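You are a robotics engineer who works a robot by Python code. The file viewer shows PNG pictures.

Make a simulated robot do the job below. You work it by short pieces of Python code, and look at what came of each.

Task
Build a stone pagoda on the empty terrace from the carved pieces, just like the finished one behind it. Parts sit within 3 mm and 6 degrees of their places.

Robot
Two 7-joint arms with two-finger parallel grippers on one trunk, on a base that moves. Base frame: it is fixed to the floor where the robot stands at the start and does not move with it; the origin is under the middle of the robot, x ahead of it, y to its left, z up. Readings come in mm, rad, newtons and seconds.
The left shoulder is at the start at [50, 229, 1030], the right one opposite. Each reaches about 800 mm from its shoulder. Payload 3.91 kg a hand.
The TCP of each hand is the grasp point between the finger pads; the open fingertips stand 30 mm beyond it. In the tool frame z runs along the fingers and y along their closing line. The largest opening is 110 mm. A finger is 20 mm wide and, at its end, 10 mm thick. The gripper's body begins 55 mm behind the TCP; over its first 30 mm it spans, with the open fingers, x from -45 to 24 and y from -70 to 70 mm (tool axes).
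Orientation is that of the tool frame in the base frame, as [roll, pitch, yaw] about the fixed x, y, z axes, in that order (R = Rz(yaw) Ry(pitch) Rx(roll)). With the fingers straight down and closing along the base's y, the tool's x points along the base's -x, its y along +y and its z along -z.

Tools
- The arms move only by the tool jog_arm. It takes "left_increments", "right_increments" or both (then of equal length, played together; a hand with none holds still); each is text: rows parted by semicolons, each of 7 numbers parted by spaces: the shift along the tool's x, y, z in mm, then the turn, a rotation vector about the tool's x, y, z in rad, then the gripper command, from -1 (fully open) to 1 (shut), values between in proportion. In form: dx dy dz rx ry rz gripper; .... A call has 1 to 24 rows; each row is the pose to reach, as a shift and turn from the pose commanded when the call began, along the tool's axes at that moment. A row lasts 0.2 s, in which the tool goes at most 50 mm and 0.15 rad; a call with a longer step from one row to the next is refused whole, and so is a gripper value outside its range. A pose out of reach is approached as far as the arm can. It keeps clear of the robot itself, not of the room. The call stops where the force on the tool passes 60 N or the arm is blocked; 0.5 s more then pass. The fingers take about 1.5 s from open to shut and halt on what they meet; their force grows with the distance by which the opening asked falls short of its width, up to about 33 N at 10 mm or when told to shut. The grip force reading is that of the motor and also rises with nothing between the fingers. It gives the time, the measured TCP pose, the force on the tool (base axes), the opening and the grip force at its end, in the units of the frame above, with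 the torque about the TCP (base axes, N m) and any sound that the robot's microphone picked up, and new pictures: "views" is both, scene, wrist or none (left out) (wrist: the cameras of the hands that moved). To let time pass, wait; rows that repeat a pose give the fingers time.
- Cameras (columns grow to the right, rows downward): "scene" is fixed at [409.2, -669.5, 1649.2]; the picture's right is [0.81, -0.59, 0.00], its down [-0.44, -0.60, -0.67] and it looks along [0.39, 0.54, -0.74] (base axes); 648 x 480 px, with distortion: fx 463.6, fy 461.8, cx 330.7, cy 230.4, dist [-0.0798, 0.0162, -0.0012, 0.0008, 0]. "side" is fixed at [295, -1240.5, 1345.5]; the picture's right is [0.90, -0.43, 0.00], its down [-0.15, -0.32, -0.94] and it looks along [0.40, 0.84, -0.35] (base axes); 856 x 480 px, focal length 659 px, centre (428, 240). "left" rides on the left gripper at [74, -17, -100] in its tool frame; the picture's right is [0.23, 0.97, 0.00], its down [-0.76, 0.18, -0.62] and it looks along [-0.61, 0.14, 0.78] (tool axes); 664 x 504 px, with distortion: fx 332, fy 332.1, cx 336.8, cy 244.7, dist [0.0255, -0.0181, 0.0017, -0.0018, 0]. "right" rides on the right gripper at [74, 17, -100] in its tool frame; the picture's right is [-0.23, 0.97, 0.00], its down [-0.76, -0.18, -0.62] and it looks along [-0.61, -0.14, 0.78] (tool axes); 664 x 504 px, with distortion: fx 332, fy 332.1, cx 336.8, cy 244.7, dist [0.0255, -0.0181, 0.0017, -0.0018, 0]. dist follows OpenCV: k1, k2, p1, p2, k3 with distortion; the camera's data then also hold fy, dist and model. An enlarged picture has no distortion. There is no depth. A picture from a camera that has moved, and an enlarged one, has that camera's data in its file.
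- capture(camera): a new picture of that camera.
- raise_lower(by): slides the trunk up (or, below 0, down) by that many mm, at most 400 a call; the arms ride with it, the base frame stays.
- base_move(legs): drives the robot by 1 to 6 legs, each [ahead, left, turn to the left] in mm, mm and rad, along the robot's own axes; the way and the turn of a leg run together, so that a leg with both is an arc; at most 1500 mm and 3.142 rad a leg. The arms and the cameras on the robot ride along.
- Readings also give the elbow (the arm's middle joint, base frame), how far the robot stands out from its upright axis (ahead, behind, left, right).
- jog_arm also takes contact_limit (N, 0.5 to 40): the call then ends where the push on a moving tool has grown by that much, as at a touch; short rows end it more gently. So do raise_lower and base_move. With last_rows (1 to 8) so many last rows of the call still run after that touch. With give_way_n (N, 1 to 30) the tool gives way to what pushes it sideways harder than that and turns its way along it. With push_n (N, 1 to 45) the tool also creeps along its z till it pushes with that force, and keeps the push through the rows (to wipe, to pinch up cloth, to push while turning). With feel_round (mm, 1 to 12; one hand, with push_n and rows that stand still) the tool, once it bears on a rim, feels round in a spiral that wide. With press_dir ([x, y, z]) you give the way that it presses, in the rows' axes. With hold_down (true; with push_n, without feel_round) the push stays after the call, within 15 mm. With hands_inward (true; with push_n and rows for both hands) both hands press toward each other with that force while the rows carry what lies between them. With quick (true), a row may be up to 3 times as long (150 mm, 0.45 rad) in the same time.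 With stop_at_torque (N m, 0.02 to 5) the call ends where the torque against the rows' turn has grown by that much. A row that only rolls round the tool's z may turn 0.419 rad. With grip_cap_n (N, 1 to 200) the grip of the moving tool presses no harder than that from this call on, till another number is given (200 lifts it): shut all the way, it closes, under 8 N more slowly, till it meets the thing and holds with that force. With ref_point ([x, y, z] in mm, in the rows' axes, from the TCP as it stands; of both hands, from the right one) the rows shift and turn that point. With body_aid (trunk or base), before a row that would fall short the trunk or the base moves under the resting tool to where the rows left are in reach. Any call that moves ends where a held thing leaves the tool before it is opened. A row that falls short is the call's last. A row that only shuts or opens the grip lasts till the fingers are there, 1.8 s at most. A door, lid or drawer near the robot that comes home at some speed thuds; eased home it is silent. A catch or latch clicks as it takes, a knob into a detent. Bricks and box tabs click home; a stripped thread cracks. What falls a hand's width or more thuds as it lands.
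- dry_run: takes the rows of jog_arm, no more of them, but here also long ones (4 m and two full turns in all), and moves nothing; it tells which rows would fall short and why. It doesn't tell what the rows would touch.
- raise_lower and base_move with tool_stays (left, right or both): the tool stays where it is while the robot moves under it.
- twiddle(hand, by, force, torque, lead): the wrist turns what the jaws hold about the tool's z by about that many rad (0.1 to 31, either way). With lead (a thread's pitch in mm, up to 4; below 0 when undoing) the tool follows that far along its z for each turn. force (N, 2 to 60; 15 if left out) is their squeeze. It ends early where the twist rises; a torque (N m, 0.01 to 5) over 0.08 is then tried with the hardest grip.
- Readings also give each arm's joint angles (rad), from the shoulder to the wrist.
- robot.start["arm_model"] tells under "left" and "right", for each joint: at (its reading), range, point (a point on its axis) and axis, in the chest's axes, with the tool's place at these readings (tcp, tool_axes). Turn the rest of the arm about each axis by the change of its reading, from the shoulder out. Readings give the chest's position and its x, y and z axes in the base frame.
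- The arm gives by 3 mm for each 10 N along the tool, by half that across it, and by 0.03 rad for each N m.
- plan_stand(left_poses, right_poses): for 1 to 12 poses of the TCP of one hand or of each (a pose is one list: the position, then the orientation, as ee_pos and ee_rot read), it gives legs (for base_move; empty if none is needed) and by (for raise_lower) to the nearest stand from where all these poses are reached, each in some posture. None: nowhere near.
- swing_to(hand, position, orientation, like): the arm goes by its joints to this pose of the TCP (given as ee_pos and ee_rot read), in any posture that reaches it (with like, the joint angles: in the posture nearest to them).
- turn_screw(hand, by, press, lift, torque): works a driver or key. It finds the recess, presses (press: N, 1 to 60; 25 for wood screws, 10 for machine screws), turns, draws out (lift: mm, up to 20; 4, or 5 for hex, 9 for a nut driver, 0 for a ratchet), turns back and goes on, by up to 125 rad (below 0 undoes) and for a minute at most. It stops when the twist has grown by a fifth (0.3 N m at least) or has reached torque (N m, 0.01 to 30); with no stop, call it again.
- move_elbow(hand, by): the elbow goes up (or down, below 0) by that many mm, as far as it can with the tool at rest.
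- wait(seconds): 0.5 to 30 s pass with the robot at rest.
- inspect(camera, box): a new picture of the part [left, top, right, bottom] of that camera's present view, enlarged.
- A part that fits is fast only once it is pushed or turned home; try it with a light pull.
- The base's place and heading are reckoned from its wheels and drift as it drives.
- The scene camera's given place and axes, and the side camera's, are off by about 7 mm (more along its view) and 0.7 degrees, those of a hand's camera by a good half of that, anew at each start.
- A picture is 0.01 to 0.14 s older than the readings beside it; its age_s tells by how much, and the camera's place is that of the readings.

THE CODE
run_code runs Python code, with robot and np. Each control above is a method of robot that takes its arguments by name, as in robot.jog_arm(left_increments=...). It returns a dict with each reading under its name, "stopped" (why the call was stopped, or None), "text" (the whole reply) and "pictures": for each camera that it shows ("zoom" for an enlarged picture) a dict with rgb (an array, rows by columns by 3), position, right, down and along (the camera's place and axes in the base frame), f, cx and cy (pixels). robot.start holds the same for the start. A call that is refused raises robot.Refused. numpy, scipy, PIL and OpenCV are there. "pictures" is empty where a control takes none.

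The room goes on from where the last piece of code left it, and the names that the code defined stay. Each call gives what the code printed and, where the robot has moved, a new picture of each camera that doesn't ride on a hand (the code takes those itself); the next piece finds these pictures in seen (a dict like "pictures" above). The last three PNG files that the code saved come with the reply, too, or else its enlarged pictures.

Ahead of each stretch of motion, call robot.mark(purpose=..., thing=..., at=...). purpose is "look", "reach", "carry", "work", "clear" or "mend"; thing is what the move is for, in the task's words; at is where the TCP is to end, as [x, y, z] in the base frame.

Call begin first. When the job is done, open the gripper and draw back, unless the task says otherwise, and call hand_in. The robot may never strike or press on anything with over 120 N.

Request:
begin()

```text
The code runs in /workdir/runs/start0.
t: 0.0
left_ee_pos: [532.9, 199.6, 1074.8]
left_ee_rot: [-3.141, 0.002, -3.139]
left_contact_force: [-0.6, -0.6, -0.1]
left_wrist_torque: [0.03, 0.0, -0.03]
left_gripper_width: 109.9
left_finger_force: 0.1
left_joint angles: [2.0, 0.497, -1.527, 1.129, -1.323, 1.951, -2.454]
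left_elbow: [307.8, 361.8, 1147.5]
right_ee_pos: [327.1, -133.8, 1129.5]
right_ee_rot: [3.141, 0.001, 3.141]
right_contact_force: [-0.7, 0.3, 0.6]
right_wrist_torque: [-0.03, 0.01, -0.01]
right_gripper_width: 110.0
right_finger_force: 0.1
right_joint angles: [2.152, 0.62, -1.285, 1.798, -0.906, 2.011, -1.735]
right_elbow: [265.3, -392.8, 1179.9]
trunk travel left (down, up): [-250.0, 253.0]
robot x, y, heading: [0.6, 2.2, 0.002]
stands out: [580.0, 295.0, 423.0, 459.0]
chest position: [1.0, 1.9, 1029.8]
chest axes: [[1.0, 0.0, 0.0], [0.0, 1.0, 0.0], [0.0, 0.0, 1.0]]
at 0 s; pictures: scene, side
```

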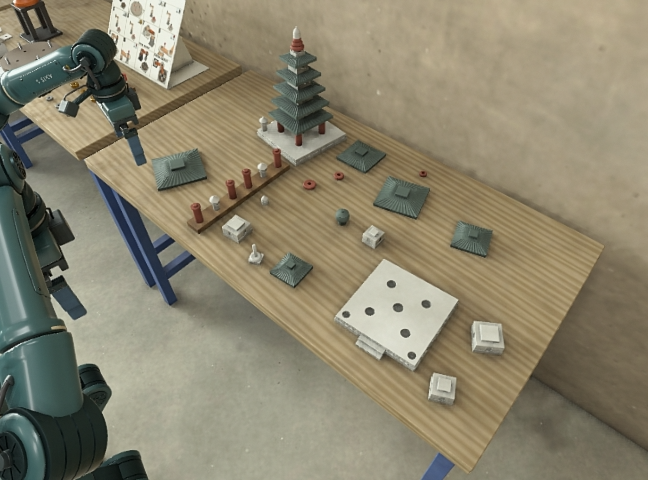

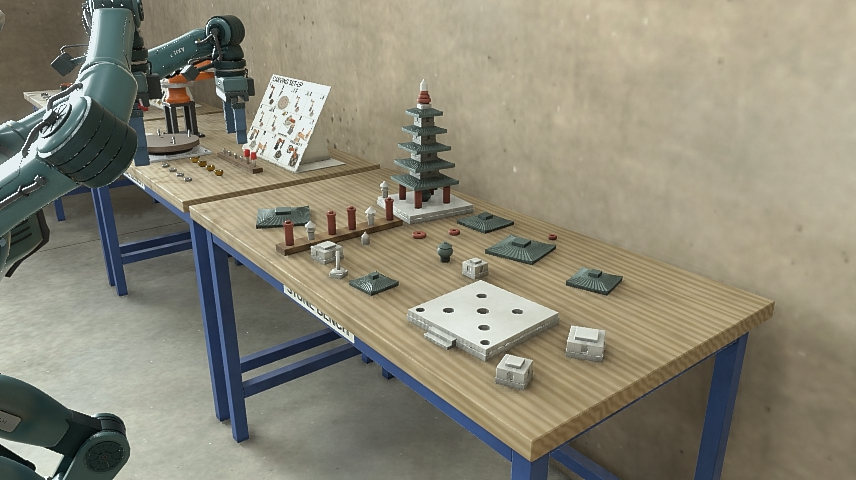

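```python
from PIL import Image
import cv2, json
print(robot.start.keys())
print({k:(v if k!='rgb' else v.shape) for k,v in robot.start['pictures']['scene'].items()})
print({k:(v if k!='rgb' else v.shape) for k,v in robot.start['pictures']['side'].items()})
print(robot.start['arm_model'])
r=robot.inspect(camera='side',box=[365,70,485,230])
print({k:(v if k!='rgb' else v.shape) for k,v in r['pictures']['zoom'].items()})
r2=robot.inspect(camera='scene',box=[245,15,365,175])
```

```text
dict_keys(['stopped', 'text', 't', 'left_ee_pos', 'left_ee_rot', 'left_contact_force', 'left_wrist_torque', 'left_gripper_width', 'left_finger_force', 'left_joint angles', 'left_elbow', 'right_ee_pos', 'right_ee_rot', 'right_contact_force', 'right_wrist_torque', 'right_gripper_width', 'right_finger_force', 'right_joint angles', 'right_elbow', 'trunk travel left (down, up)', 'robot x, y, heading', 'stands out', 'chest position', 'chest axes', 'pictures', 'arm_model'])
{'position': array([ 409.2, -669.5, 1649.2]), 'right': array([ 0.807 , -0.5905,  0.    ]), 'down': array([-0.4394, -0.6004, -0.6681]), 'along': array([ 0.3946,  0.5392, -0.744 ]), 'f': 463.6, 'cx': 330.7, 'cy': 230.4, 'fy': 461.8, 'dist': array([-0.0798,  0.0162, -0.0012,  0.0008,  0.    ]), 'model': 'radial', 'age_s': 0.085, 'rgb': (480, 648, 3)}
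{'position': array([  295. , -1240.5,  1345.5]), 'right': array([ 0.9023, -0.4311,  0.    ]), 'down': array([-0.1528, -0.3198, -0.9351]), 'along': array([ 0.4031,  0.8437, -0.3545]), 'f': 659.4, 'cx': 428.0, 'cy': 240.0, 'age_s': 0.058, 'rgb': (480, 856, 3)}
{'left': {'at': [2.00032, 0.49812, -1.52769, 1.1294, -1.32296, 1.95041, -2.45323], 'range': [[-1.15192, 2.96706], [-0.40143, 2.56563], [-2.56563, 2.56563], [0.03491, 2.51327], [-2.86234, 2.86234], [-2.00713, 2.00713], [-3.00197, 3.00197]], 'point': [[50.0, 164.6, 0.0], [50.0, 229.0, 0.0], [124.3, 273.4, 34.0], [305.9, 359.6, 118.2], [385.7, 319.1, 158.4], [532.0, 198.9, 234.2], [532.1, 198.9, 179.2]], 'axis': [[0.0, -1.0, 0.0], [-0.4164, 0.0, 0.9092], [-0.7987, -0.4778, -0.3658], [0.4348, -0.0379, -0.8997], [-0.7173, 0.5894, -0.3715], [0.6344, 0.773, 0.0014], [-0.0017, -0.0005, 1.0]], 'slides': [False, False, False, False, False, False, False], 'tcp': [532.3, 199.0, 44.2], 'tool_axes': [[-1.0, -0.0011, -0.0017], [-0.0011, 1.0, 0.0005], [0.0017, 0.0005, -1.0]]}, 'right': {'at': [2.15234, 0.61872, -1.28421, 1.79839, -0.90548, 2.00992, -1.73468], 'range': [[-1.15192, 2.96706], [-0.40143, 2.56563], [-2.56563, 2.56563], [0.03491, 2.51327], [-2.86234, 2.86234], [-2.00713, 2.00713], [-3.00197, 3.00197]], 'point': [[50.0, -164.6, 0.0], [50.0, -229.0, 0.0], [113.3, -282.9, 41.6], [267.2, -393.2, 149.6], [296.1, -315.3, 201.7], [326.3, -133.3, 288.8], [326.3, -133.2, 233.8]], 'axis': [[0.0, -1.0, 0.0], [0.5493, 0.0, -0.8356], [0.6807, -0.58, 0.4475], [-0.6639, -0.2302, 0.7115], [0.1481, 0.8921, 0.4269], [-0.9865, 0.1638, 0.0], [0.0003, 0.0019, -1.0]], 'slides': [False, False, False, False, False, False, False], 'tcp': [326.3, -133.0, 98.8], 'tool_axes': [[-1.0, 0.0006, -0.0003], [0.0006, 1.0, 0.0019], [0.0003, 0.0019, -1.0]]}}
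{'position': array([  295. , -1240.5,  1345.5]), 'right': array([ 0.9023, -0.4311,  0.    ]), 'down': array([-0.1528, -0.3198, -0.9351]), 'along': array([ 0.4031,  0.8437, -0.3545]), 'f': 1978.2, 'cx': 437.0, 'cy': 510.0, 'age_s': 0.058, 'rgb': (480, 856, 3)}
at 0 s; pictures: 002_zoom.png, 003_zoom.png
```

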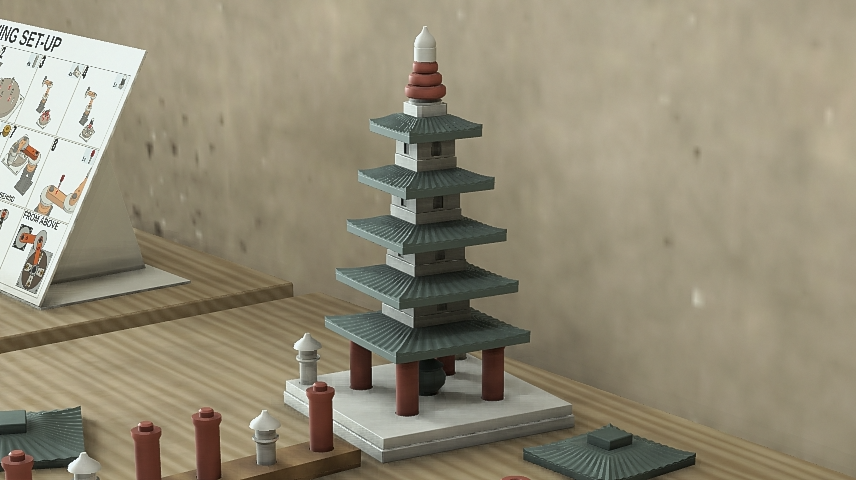

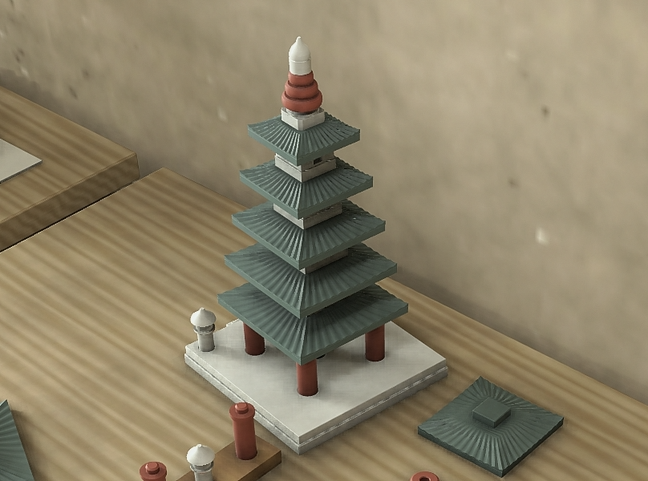

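```python
def zoom(cam,box,name=None):
    r=robot.inspect(camera=cam,box=box)
    p=r['pictures']['zoom']
    if name: Image.fromarray(p['rgb']).save(name)
    return p
Z={}
Z['m_side_top']=zoom('side',[380,70,470,150],'a.png')
Z['m_side_mid']=zoom('side',[380,115,470,195],'b.png')
Z['m_side_bot']=zoom('side',[365,155,485,230],'c.png')
```

```text
at 0 s; pictures: a.png, b.png, c.png
```

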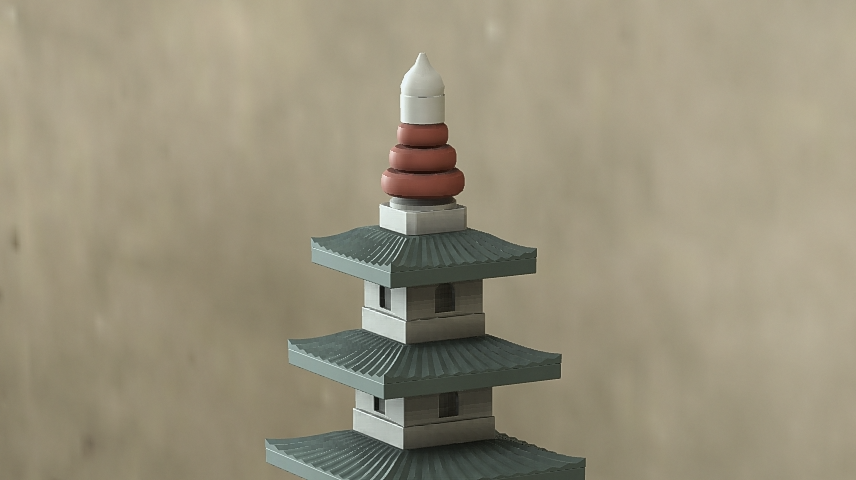

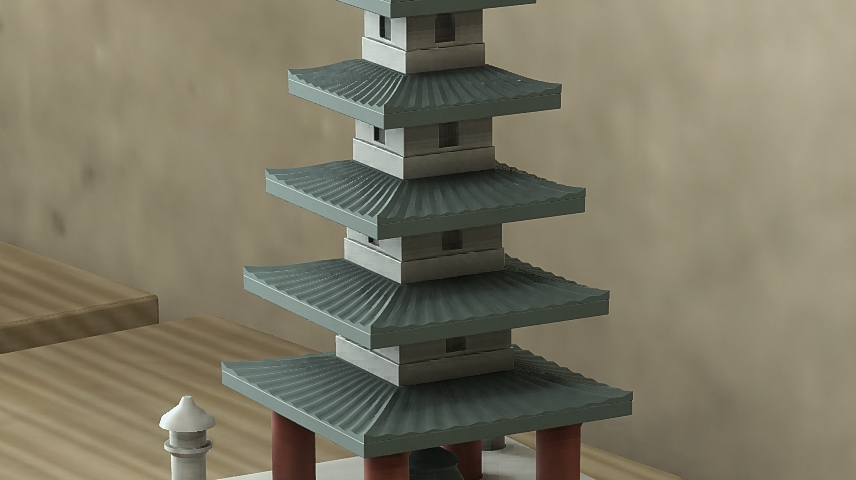

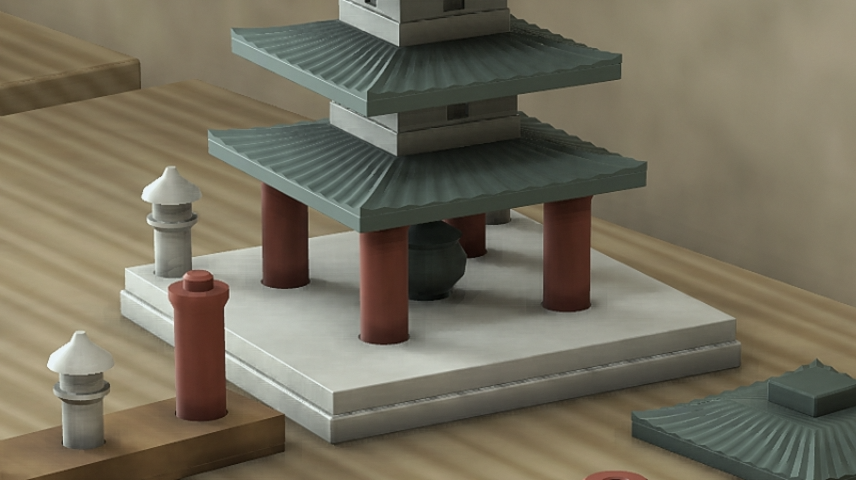

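```python
Z['s1']=zoom('side',[245,185,405,275],'a.png')
Z['s2']=zoom('side',[290,225,450,315],'b.png')
Z['s3']=zoom('side',[400,200,560,290],'c.png')
```

```text
at 0 s; pictures: a.png, b.png, c.png
```

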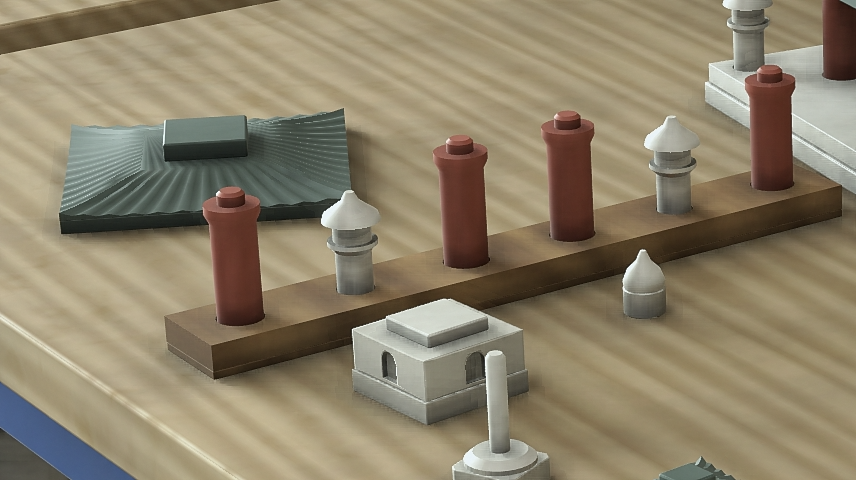

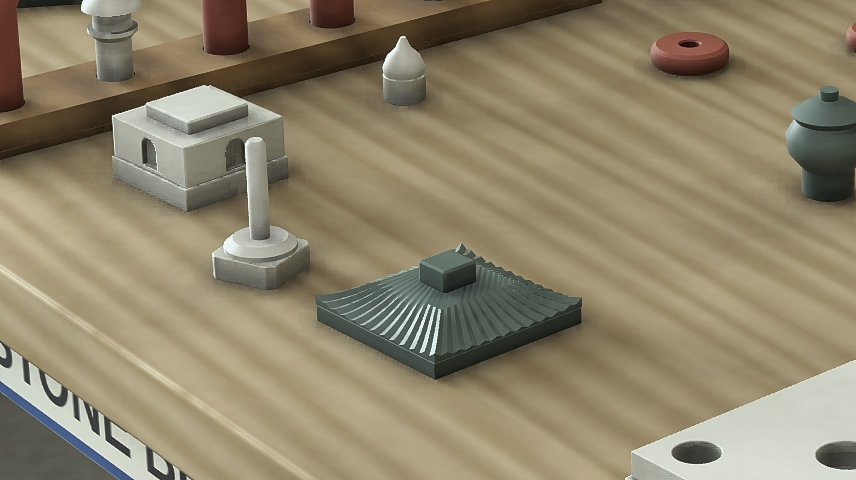

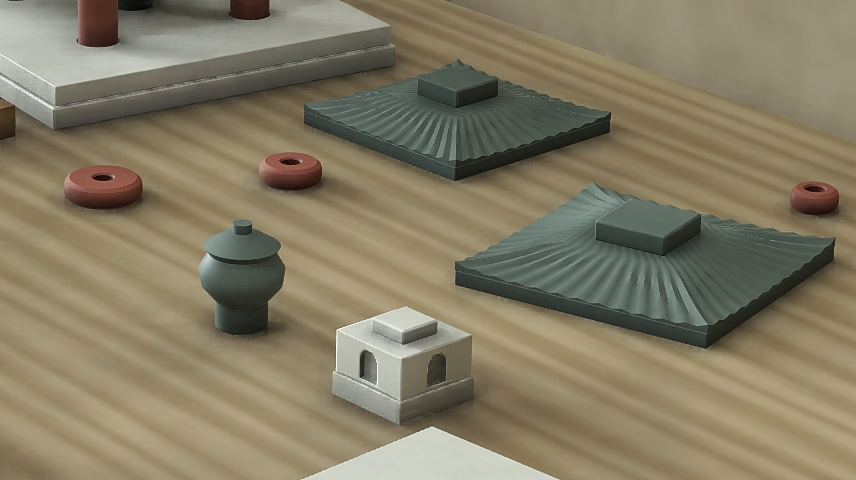

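```python
Z['s4']=zoom('side',[395,270,575,370],'a.png')
Z['s5']=zoom('side',[480,305,640,395],'b.png')
Z['c1']=zoom('scene',[325,250,485,380],'c.png')
```

```text
at 0 s; pictures: a.png, b.png, c.png
```

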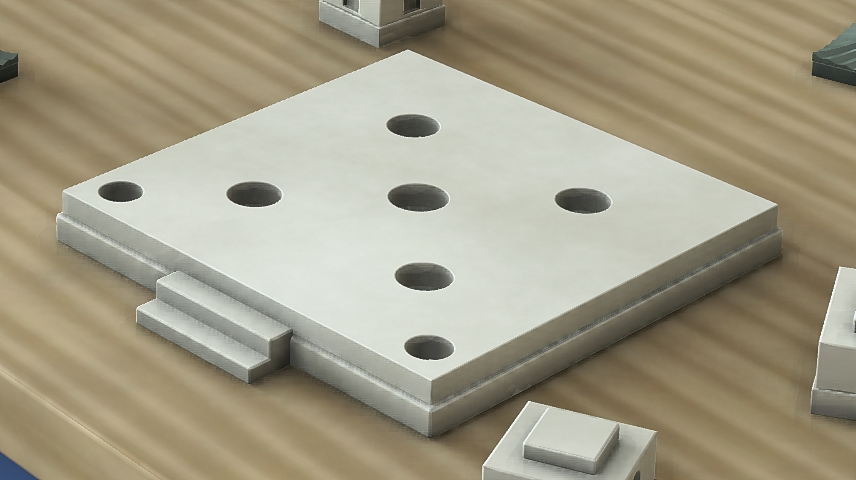

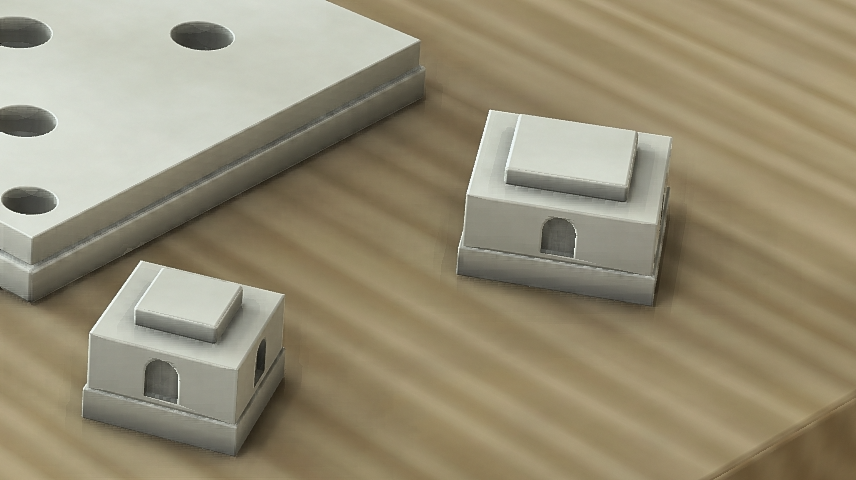

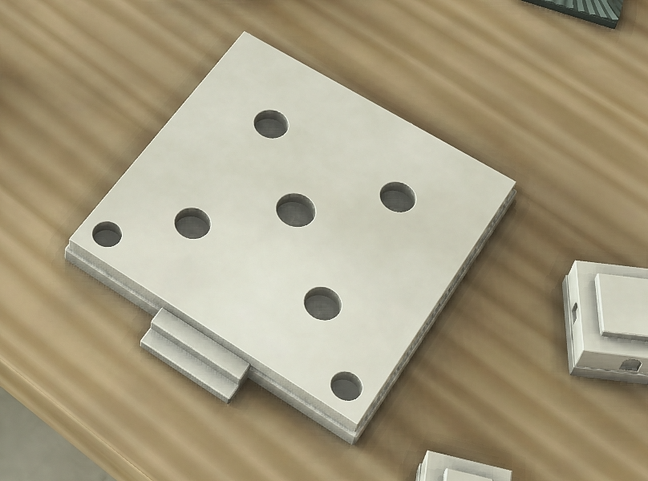

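```python
Z['c2']=zoom('scene',[140,130,300,250],'a.png')
Z['c3']=zoom('scene',[210,195,330,295],'b.png')
Z['c4']=zoom('scene',[295,130,445,255],'c.png')
```

```text
at 0 s; pictures: a.png, b.png, c.png
```

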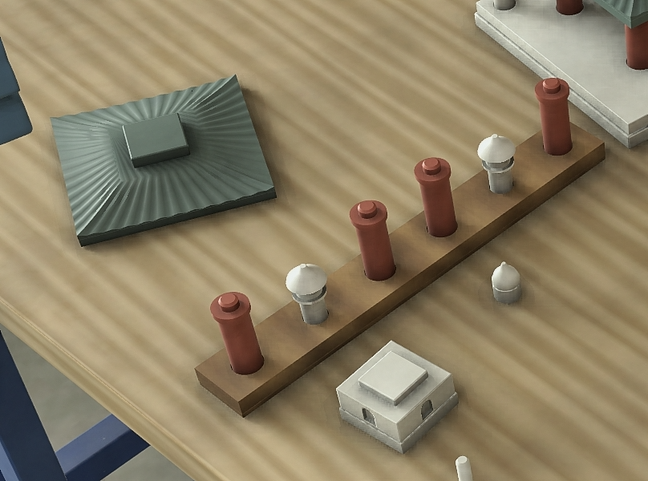

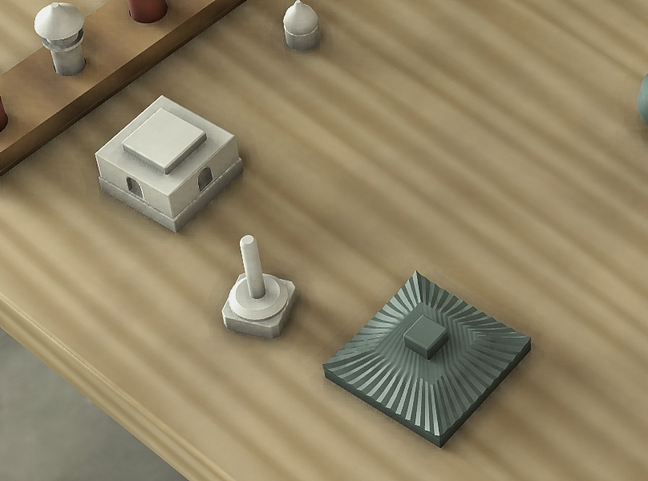

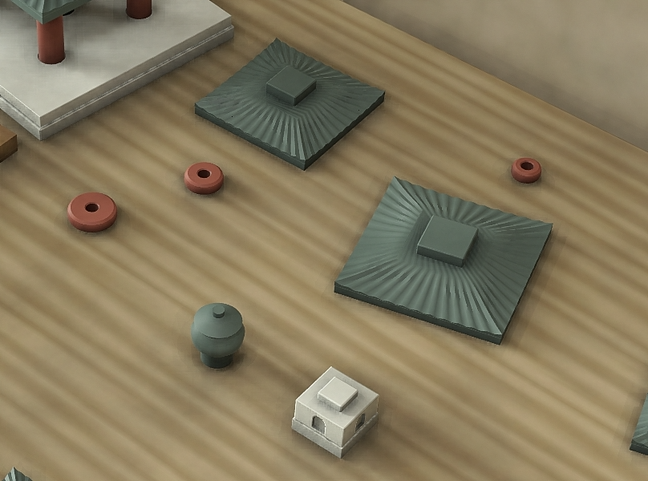

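```python
Z['c5']=zoom('scene',[410,160,520,270],'a.png')
Z['c6']=zoom('scene',[410,310,530,415],'b.png')
Z['s6']=zoom('side',[530,225,650,305],'c.png')
```

```text
at 0 s; pictures: a.png, b.png, c.png
```

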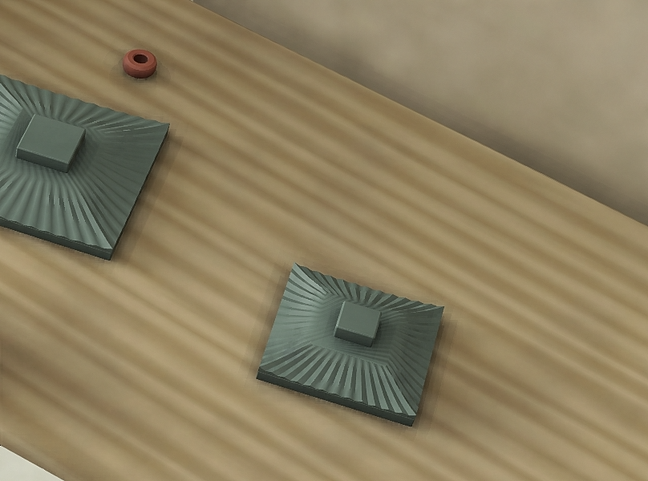

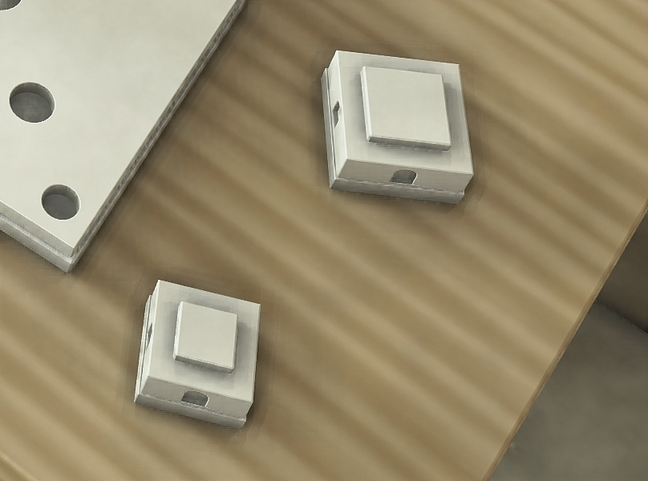

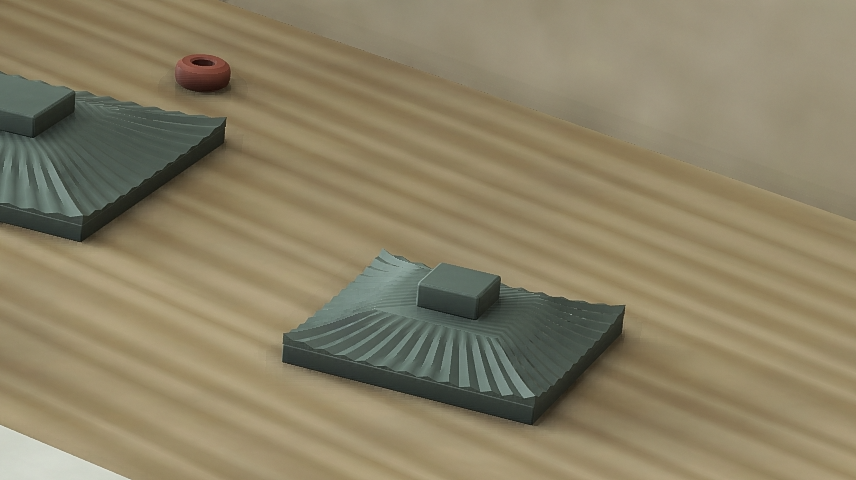

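```python
def ray(p,u,v):
    f=p['f']; fy=p.get('fy',f)
    x=(u-p['cx'])/f; y=(v-p['cy'])/fy
    if p.get('dist') is not None:
        K=np.array([[f,0,p['cx']],[0,fy,p['cy']],[0,0,1.]])
        q=cv2.undistortPoints(np.array([[[u,v]]],float),K,np.array(p['dist'],float))[0,0]
        x,y=q
    d=x*np.array(p['right'])+y*np.array(p['down'])+np.array(p['along'])
    return np.array(p['position'],float), d/np.linalg.norm(d)
def proj(p,X):
    X=np.atleast_2d(np.array(X,float))-p['position']
    c=np.stack([X@p['right'],X@p['down'],X@p['along']],1)
    x=c[:,0]/c[:,2]; y=c[:,1]/c[:,2]
    if p.get('dist') is not None:
        k1,k2,p1,p2,k3=p['dist']; r2=x*x+y*y
        s=1+k1*r2+k2*r2**2+k3*r2**3
        x,y=x*s+2*p1*x*y+p2*(r2+2*x*x), y*s+p1*(r2+2*y*y)+2*p2*x*y
    return np.stack([p['cx']+p['f']*x,p['cy']+p.get('fy',p['f'])*y],1)
def tri(obs):
    A=np.zeros((3,3));b=np.zeros(3);R=[]
    for p,u,v in obs:
        o,d=ray(p,u,v);M=np.eye(3)-np.outer(d,d);A+=M;b+=M@o;R.append((o,M))
    X=np.linalg.solve(A,b)
    return X,[round(float(np.linalg.norm(M@(X-o))),1) for o,M in R]
def onz(p,u,v,z):
    o,d=ray(p,u,v); return o+d*(z-o[2])/d[2]
np.set_printoptions(precision=1,suppress=True,linewidth=150)
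T={'c_back':((408,50),(245,32)),'c_right':((778,204),(516,182)),'c_front':((432,379),(354,428)),'c_left':((63,191),(69,240)),
'h1':((413,125),(271,124)),'h2':((583,201),(397,197)),'h3':((424,276),(322,303)),'h4':((254,194),(192,223)),'hc':((418,197),(295,210)),'l1':((121,191),(107,234)),'l2':((429,348),(346,386))}
for k,(a,b) in T.items(): print(k,*tri([(Z['s4'],*a),(Z['c1'],*b)]))
for c in ['left','right']:
    p=robot.capture(camera=c)['pictures'][c]; Z['h0'+c]=p
    Image.fromarray(p['rgb']).save(c+'.png'); print({k:v for k,v in p.items() if k!='rgb'})
```

```text
c_back [ 905.7 -203.6  805.4] [1.1, 1.1]
c_right [ 961.9 -385.7  804.9] [0.9, 0.9]
c_front [ 776.9 -443.6  806.3] [1.6, 1.6]
c_left [ 722.7 -260.4  805.5] [1.0, 1.0]
h1 [ 871.4 -267.8  805.6] [0.9, 0.9]
h2 [ 897.4 -351.2  804.5] [0.9, 0.9]
h3 [ 813.3 -377.3  805. ] [0.6, 0.6]
h4 [ 787.4 -293.5  805.2] [0.8, 0.8]
hc [ 842.2 -322.5  805.2] [0.9, 0.9]
l1 [ 742.6 -270.3  805.7] [0.8, 0.8]
l2 [ 789.5 -422.4  804.6] [0.4, 0.4]
{'position': array([ 458.4,  182.1, 1174.7]), 'right': array([-0.2,  1. , -0. ]), 'down': array([0.8, 0.2, 0.6]), 'along': array([ 0.6,  0.1, -0.8]), 'f': 332.0, 'cx': 336.8, 'cy': 244.7, 'fy': 332.1, 'dist': array([ 0., -0.,  0., -0.,  0.]), 'model': 'radial', 'age_s': 0.049}
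{'position': array([ 251.2, -115.8, 1229.5]), 'right': array([0.2, 1. , 0. ]), 'down': array([ 0.8, -0.2,  0.6]), 'along': array([ 0.6, -0.1, -0.8]), 'f': 332.0, 'cx': 336.8, 'cy': 244.7, 'fy': 332.1, 'dist': array([ 0., -0.,  0., -0.,  0.]), 'model': 'radial', 'age_s': 0.027}
at 0 s; pictures: left.png, right.png
```

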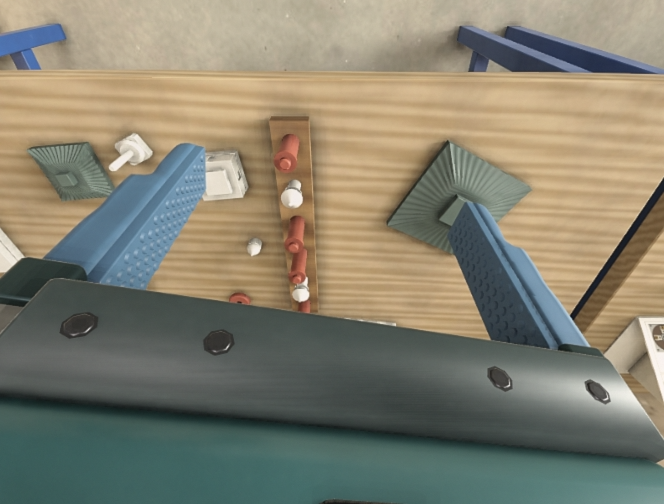

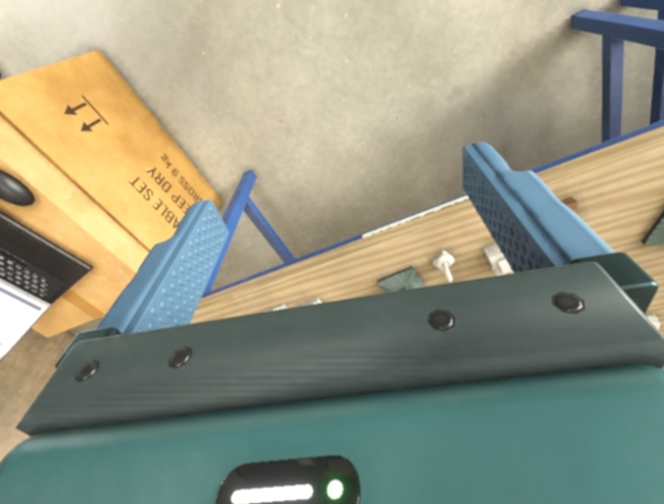

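```python
def T2(name,pa,a,pb,b):
    X,e=tri([(Z[pa],*a),(Z[pb],*b)]); print(name,X,e); return X
print('roof A')
for n,a,b in [('bl',(61,234),(82,246)),('tl',(71,125),(51,117)),('tr',(345,108),(236,74)),('ten_bl',(164,121),(122,126)),('ten_br',(245,115),(179,113)),('ten_fl',(165,145),(131,156)),('ten_fr',(247,140),(188,143))]: T2(n,'s1',a,'c2',b)
print('rack')
for n,a,b in [('p1top',(230,190),(228,299)),('p1base',(241,317),(247,365)),('L1top',(349,191),(306,266)),('p2top',(459,139),(367,207)),('p3top',(567,115),(432,163)),('L2top',(670,116),(496,135)),('p4top',(769,69),(551,84)),('fin',(643,250),(504,263)),('rack_c_top',(212,345),(241,403)),('rack_c_bot',(214,378),(245,417)),('rack_l',(164,317),(195,369)),('rack_r',(841,186),(604,143))]: T2(n,'s1',a,'c2',b)
print('storey by rack')
for n,a,b in [('l',(112,116),(95,153)),('f',(184,148),(170,196)),('r',(283,116),(237,138)),('fb',(187,211),(175,232)),('tb',(205,85),(162,108)),('mast',(255,140),(248,240)),('r5l',(317,320),(324,376)),('r5f',(436,379),(440,447)),('r5r',(581,321),(530,348)),('r5b',(461,243),(417,270))]: T2(n,'s2',a,'c3',b)
print('mid')
for n,a,b in [('ring1',(103,177),(92,207)),('ring2',(290,161),(204,173)),('ring3',(814,188),(526,163)),('urn',(242,222),(218,310)),('s_l',(336,329),(295,401)),('s_f',(401,358),(342,427)),('s_r',(472,335),(378,396)),('s_fb',(401,424),(341,458)),
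 ('r3l',(305,124),(195,113)),('r3f',(456,180),(305,170)),('r3r',(610,131),(384,101)),('r3b',(458,58),(276,38)),('r2l',(456,285),(334,292)),('r2f',(707,348),(499,343)),('r2r',(835,238),(553,224)),('r2b',(595,182),(396,177))]: T2(n,'s3',a,'c4',b)
print('roof4')
for n,a,b in [('l',(283,361),(257,378)),('f',(532,424),(412,426)),('r',(625,305),(444,307)),('b',(384,249),(296,263))]: T2(n,'s6',a,'c5',b)
print('storeys')
for n,a,b in [('1bl',(489,110),(336,50)),('1br',(671,136),(459,64)),('1fr',(659,223),(473,174)),('1fl',(467,194),(347,159)),('1fb',(654,305),(461,203)),('2bl',(141,261),(158,280)),('2br',(284,294),(261,304)),('2fr',(237,369),(252,402)),('2fl',(89,333),(144,376)),('2fb',(235,456),(244,427))]: T2(n,'s5',a,'c6',b)
```

```text
roof A
bl [574.9 353.2 784.3] [2.8, 2.8]
tl [608.5 486.3 794.4] [3.1, 3.1]
tr [740.5 452.6 794.7] [3.6, 3.6]
ten_bl [642.6 426.6 809.2] [3.3, 3.3]
ten_br [680.8 414.6 810.4] [2.7, 2.7]
ten_fl [635.  393.5 807.6] [3.4, 3.4]
ten_fr [673.  382.7 808. ] [3.0, 3.0]
rack
p1top [614.5 167.6 858.2] [2.2, 2.2]
p1base [613.8 165.5 801.3] [2.8, 2.8]
L1top [669.6 178.8 846. ] [1.3, 1.3]
p2top [723.4 192.9 857.7] [2.2, 2.2]
p3top [778.9 207.  857. ] [2.0, 2.0]
L2top [833.6 220.  845.2] [1.5, 1.5]
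p4top [887.  231.4 857.4] [2.5, 2.5]
fin [788.2 138.7 813.1] [2.1, 2.1]
rack_c_top [595.4 137.8 801.5] [1.7, 1.7]
rack_c_bot [595.7 140.6 785.5] [1.7, 1.7]
rack_l [585.2 183.3 799.9] [2.3, 2.3]
rack_r [917.  217.4 799.1] [2.5, 2.5]
storey by rack
l [646.5 104.5 811.6] [2.0, 2.0]
f [662.9  55.1 812.3] [1.6, 1.6]
r [709.7  69.  813.5] [1.7, 1.7]
fb [662.1  56.  784.3] [2.2, 2.2]
tb [687.7 106.6 817.9] [2.1, 2.1]
mast [671.2 -15.7 839.9] [1.5, 1.5]
r5l [675.8 -67.8 783.8] [1.6, 1.6]
r5f [ 698.3 -136.1  783.9] [1.4, 1.4]
r5r [ 766.1 -113.2  784.3] [1.4, 1.4]
r5b [743.8 -46.3 794.8] [1.2, 1.2]
mid
ring1 [920.8 124.4 793.3] [2.2, 2.2]
ring2 [1007.5  106.5  793.4] [2.0, 2.0]
ring3 [1207.4  -22.8  791.2] [2.0, 2.0]
urn [908.6 -39.4 830. ] [1.7, 1.7]
s_l [ 910.1 -118.5  811.9] [1.7, 1.7]
s_f [ 920.9 -151.8  810.4] [1.5, 1.5]
s_r [ 955.7 -146.   811.5] [1.7, 1.7]
s_fb [ 919.8 -155.1  784. ] [1.5, 1.5]
r3l [1051.6  175.7  782.7] [2.5, 2.5]
r3f [1076.8   73.6  783.8] [2.1, 2.1]
r3r [1176.9  100.   784. ] [2.4, 2.4]
r3b [1150.6  200.8  794.5] [3.0, 3.0]
r2l [1012.8  -36.8  782.9] [1.9, 1.9]
r2f [1072.  -139.5  782.1] [1.7, 1.7]
r2r [1174.6  -84.   793.8] [2.0, 2.0]
r2b [1117.3   19.4  794.4] [2.1, 2.1]
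roof4
l [1074.  -258.1  783.2] [1.2, 1.2]
f [1118.2 -333.2  783. ] [1.1, 1.1]
r [1193.3 -289.1  793.3] [1.8, 1.8]
b [1149.1 -214.5  793.9] [1.4, 1.4]
storeys
1bl [ 945.9 -444.1  810.3] [0.6, 0.6]
1br [ 986.5 -483.6  810.9] [0.5, 0.5]
1fr [ 947.4 -524.6  810.6] [0.9, 0.9]
1fl [ 906.3 -485.8  810.9] [0.4, 0.4]
1fb [ 948.3 -526.   783. ] [0.3, 0.3]
2bl [ 795.8 -476.5  810.7] [0.3, 0.3]
2br [ 823.5 -510.5  811. ] [0.0, 0.0]
2fr [ 789.1 -538.1  810.9] [0.1, 0.1]
2fl [ 761.3 -503.6  810.4] [0.7, 0.7]
2fb [ 790.4 -539.1  782.9] [0.6, 0.6]
at 0 s; pictures: none, as the robot has not moved
```

```python
S0=robot.start['pictures']['scene']; D0=robot.start['pictures']['side']
for n,a,b in [('fl',(84,160),(190,206)),('fr',(471,465),(533,441)),('br',(603,246),(775,301)),('bl',(245,71),(383,167))]:
    print(n,*tri([(S0,*a),(D0,*b)]), onz(S0,*a,783), onz(D0,*b,783))
print('legs',onz(S0,170,304,0),onz(D0,241,441,0),onz(D0,222,419,0))
R0=Z['h0right']
for z in [0,200,300,400]:
    print(z,[onz(R0,*q,z) for q in [(100,52),(220,205),(0,75),(50,338)]])
print('leg right cam',onz(R0,250,172,0),onz(R0,575,20,0))
print('robot bits',tri([(S0,92,378),(D0,108,425)]))
Image.fromarray(cv2.resize(S0['rgb'],None,fx=2,fy=2,interpolation=cv2.INTER_CUBIC)).save('a.png')
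Image.fromarray(cv2.resize(D0['rgb'],None,fx=1.6,fy=1.6,interpolation=cv2.INTER_CUBIC)).save('b.png')
```

```text
fl [445.2 615.2 787.1] [5.7, 5.7] [439.9 623.4 783. ] [451.7 625.  783. ]
fr [ 741.3 -636.3  775.2] [0.2, 0.2] [ 738.5 -636.7  783. ] [ 734.9 -644.5  783. ]
br [1397.2 -487.1  778.5] [4.5, 4.5] [1386.2 -486.5  783. ] [1396.8 -491.5  783. ]
bl [1086.8  782.9  785.9] [6.2, 6.2] [1082.3  787.6  783. ] [1098.3  795.7  783. ]
legs [487.1 587.9   0. ] [506.7 586.6   0. ] [471.4 731.4   0. ]
0 [array([ 259.1, -895.4,    0. ]), array([ 876.9, -775.8,    0. ]), array([  238.7, -1265.2,     0. ]), array([ 1504.3, -2164. ,     0. ])]
200 [array([ 257.8, -768.6,  200. ]), array([ 775.1, -668.5,  200. ]), array([  240.7, -1078.3,   200. ]), array([ 1300.5, -1830.8,   200. ])]
300 [array([ 257.2, -705.2,  300. ]), array([ 724.2, -614.8,  300. ]), array([ 241.7, -984.8,  300. ]), array([ 1198.5, -1664.2,   300. ])]
400 [array([ 256.6, -641.7,  400. ]), array([ 673.3, -561.1,  400. ]), array([ 242.8, -891.3,  400. ]), array([ 1096.6, -1497.6,   400. ])]
leg right cam [ 761.1 -591.     0. ] [511.4 578.2   0. ]
robot bits (array([186.4, 136.1, 463.3]), [2.4, 2.4])
at 0 s; pictures: a.png, b.png
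```

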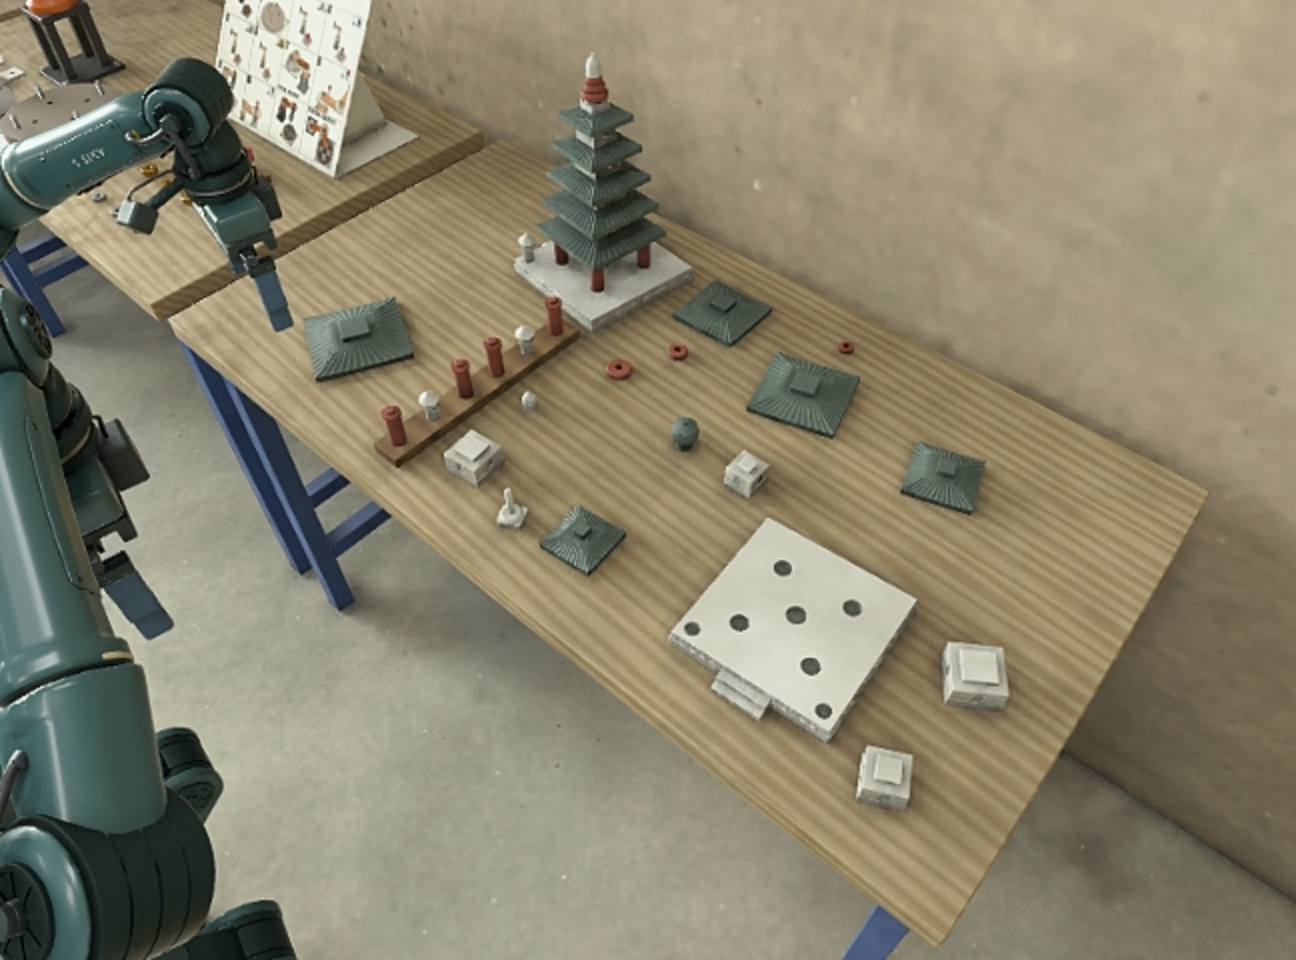

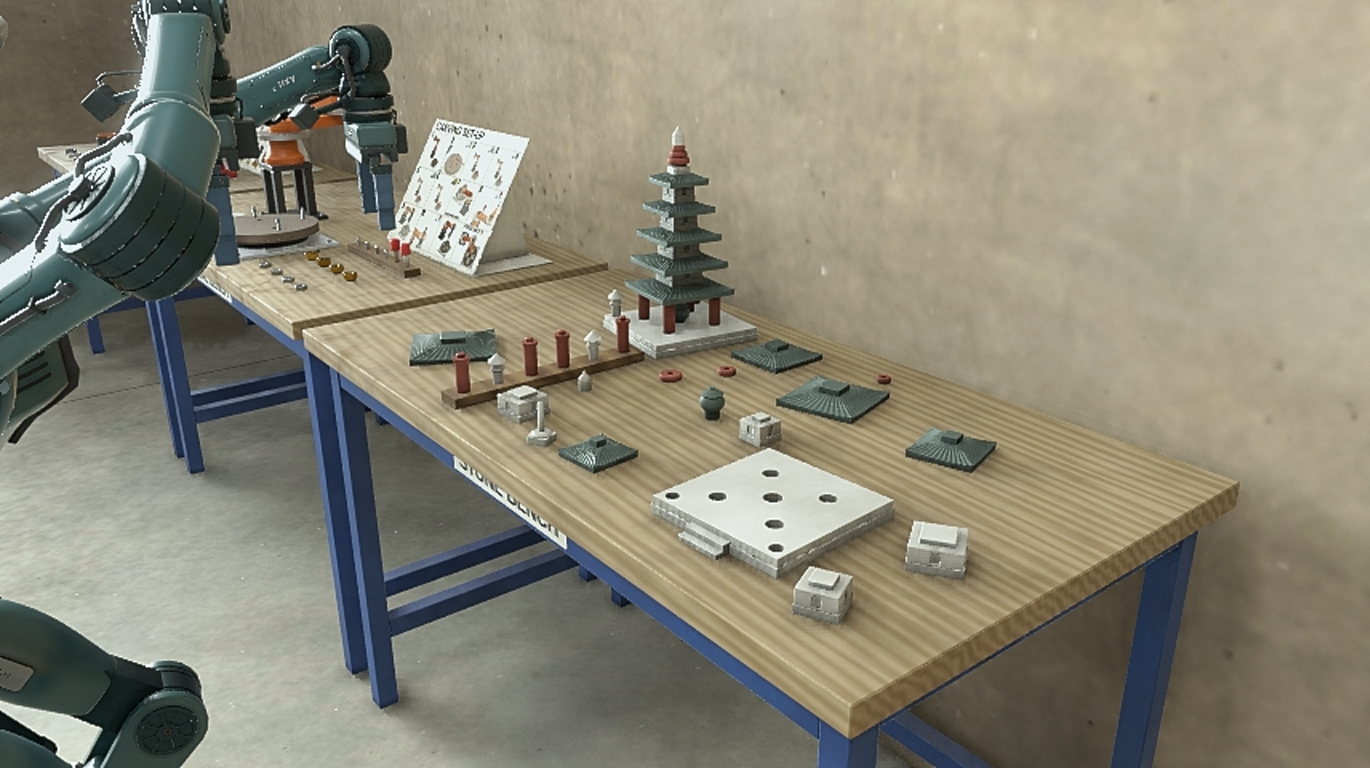

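```python
from scipy.spatial.transform import Rotation as Rot
TH=np.arctan2(298,1257); U=np.array([np.cos(TH),np.sin(TH),0]); V=np.array([-np.sin(TH),np.cos(TH),0])
def Rtool(yaw,tilt=0):
    # yaw=0: start orientation (camera toward -x). tilt>0: fingers point forward (along yaw dir), camera side down
    return Rot.from_euler('z',yaw).as_matrix()@Rot.from_euler('y',-tilt).as_matrix()@np.diag([-1.,1,-1])
def rpy(R): return Rot.from_matrix(R).as_euler('xyz')
def pose6(p,R): return [float(x) for x in list(p)+list(rpy(R))]
P0=dict(ter=(842,-322.5),roofA=(657,404),p1=(614,167),p4=(887,231),ring3=(1207,-23),roof3=(1114,137),roof2=(1093,-60),roof4=(1133,-273),st1=(946,-484),st3=(792,-507),st2=(678,87),st4=(933,-132),mast=(671,-16),roof5=(721,-91),urn=(908,-39),ring1=(921,124),ring2=(1007,106),fin=(788,139))
def tp(n,z,yaw=TH,tilt=0): return pose6([*P0[n],z],Rtool(yaw,tilt))
for n in ['ring3','roof3','roof2','roof4','roofA','p4']:
    for h in ['left','right']:
        try:
            r=robot.plan_stand(**{h+'_poses':[tp(n,820),tp('ter',900)]})
            print(n,h,r['text'])
        except Exception as e: print(n,h,e)
```

```text
ring3 left legs: None
by: None
ring3 right legs: [[450.0, -300.0, 0.0], [0.0, 0.0, 1.571]]
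by: -100.0
roof3 left legs: [[375.0, 0.0, 0.0], [0.0, 0.0, -1.047]]
by: 0.0
roof3 right legs: [[375.0, 0.0, 0.0], [0.0, 0.0, 1.571]]
by: 0.0
roof2 left legs: [[375.0, -75.0, 0.0], [0.0, 0.0, -1.047]]
by: 0.0
roof2 right legs: [[375.0, -75.0, 0.0], [0.0, 0.0, 1.047]]
by: 0.0
roof4 left legs: [[450.0, -375.0, 0.0], [0.0, 0.0, -1.047]]
by: -100.0
roof4 right legs: [[450.0, -225.0, 0.0], [0.0, 0.0, 0.524]]
by: 0.0
roofA left legs: [[450.0, -225.0, 0.0]]
by: 0.0
roofA right legs: [[375.0, 150.0, 0.0], [0.0, 0.0, 0.262]]
by: 0.0
p4 left legs: [[450.0, -225.0, 0.0]]
by: 0.0
p4 right legs: [[375.0, 150.0, 0.0], [0.0, 0.0, 0.262]]
by: 0.0
at 0 s; pictures: scene, side
```

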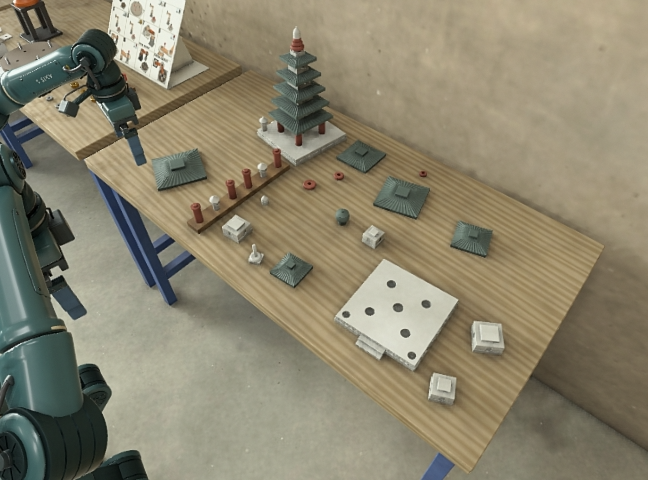

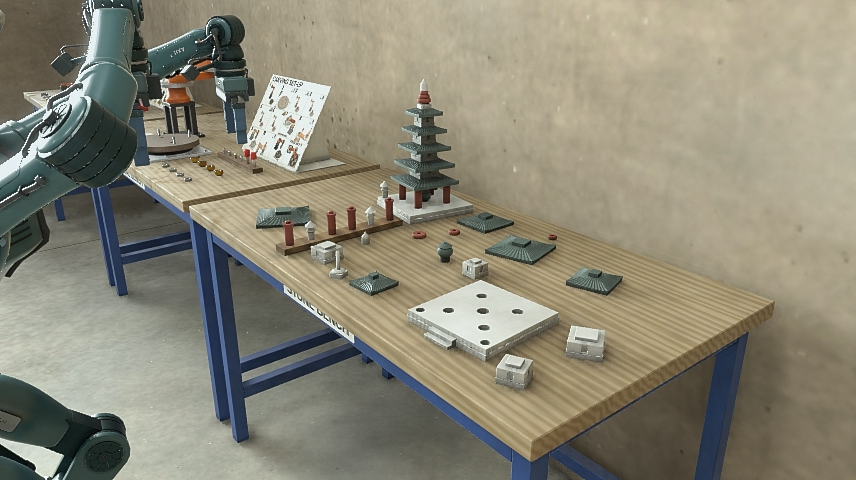

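```python
AM=robot.start['arm_model']
def fk(h,q,full=False):
    m=AM[h]; R=np.eye(3); t=np.zeros(3); pts=[]; axs=[]
    for i in range(7):
        a=np.array(m['axis'][i]); a=a/np.linalg.norm(a); p=np.array(m['point'][i])
        pts.append(R@p+t); axs.append(R@a)
        Ri=Rot.from_rotvec(a*(q[i]-m['at'][i])).as_matrix()
        t=R@(p-Ri@p)+t; R=R@Ri
    P=R@np.array(m['tcp'])+t; RR=R@np.array(m['tool_axes']).T
    return (P,RR,np.array(pts),np.array(axs)) if full else (P,RR)
np.set_printoptions(precision=2)
for h in ['left','right']:
    P,RR,pts,axs=fk(h,np.zeros(7),True); print(h,P,'\n',RR,'\n',pts,'\n',axs)
    print(fk(h,robot.start[h+'_joint angles']))
zoom('side',[0,150,300,480],'a.png');zoom('scene',[0,280,240,480],'b.png')
for n,a,b in [('tip',(422,53),(299,36))]: print(tri([(Z['m_side_top'],*a),(r2['pictures']['zoom'],*b)]))
```

```text
left [  49.83  229.05 -800.03] 
 [[-1. -0. -0.]
 [-0.  1.  0.]
 [ 0.  0. -1.]] 
 [[  50.    164.6     0.  ]
 [  50.    229.      0.  ]
 [  49.97  228.97  -92.99]
 [  69.9   229.05 -310.02]
 [  49.92  228.99 -406.07]
 [  49.88  229.   -610.03]
 [  49.86  229.01 -665.03]] 
 [[ 0. -1.  0.]
 [ 1.  0. -0.]
 [ 0. -0.  1.]
 [ 0. -1. -0.]
 [ 0. -0.  1.]
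 [ 0. -1. -0.]
 [ 0. -0.  1.]]
(array([532.24, 198.54,  44.23]), array([[-1.,  0.,  0.],
       [ 0.,  1.,  0.],
       [-0.,  0., -1.]]))
right [  49.93 -229.1  -800.06] 
 [[-1. -0. -0.]
 [-0.  1. -0.]
 [ 0. -0. -1.]] 
 [[  50.   -164.6     0.  ]
 [  50.   -229.      0.  ]
 [  49.99 -228.98  -92.97]
 [  69.97 -229.04 -310.03]
 [  49.99 -228.99 -406.04]
 [  49.97 -229.02 -610.06]
 [  49.97 -229.03 -665.06]] 
 [[ 0. -1.  0.]
 [-1.  0.  0.]
 [ 0. -0. -1.]
 [ 0. -1.  0.]
 [-0. -0. -1.]
 [ 0. -1.  0.]
 [-0. -0. -1.]]
(array([ 326.64, -133.63,   98.66]), array([[-1.,  0., -0.],
       [ 0.,  1.,  0.],
       [ 0.,  0., -1.]]))
(array([1029.41,  323.91, 1131.9 ]), [1.6, 1.6])
at 0 s; pictures: a.png, b.png
```

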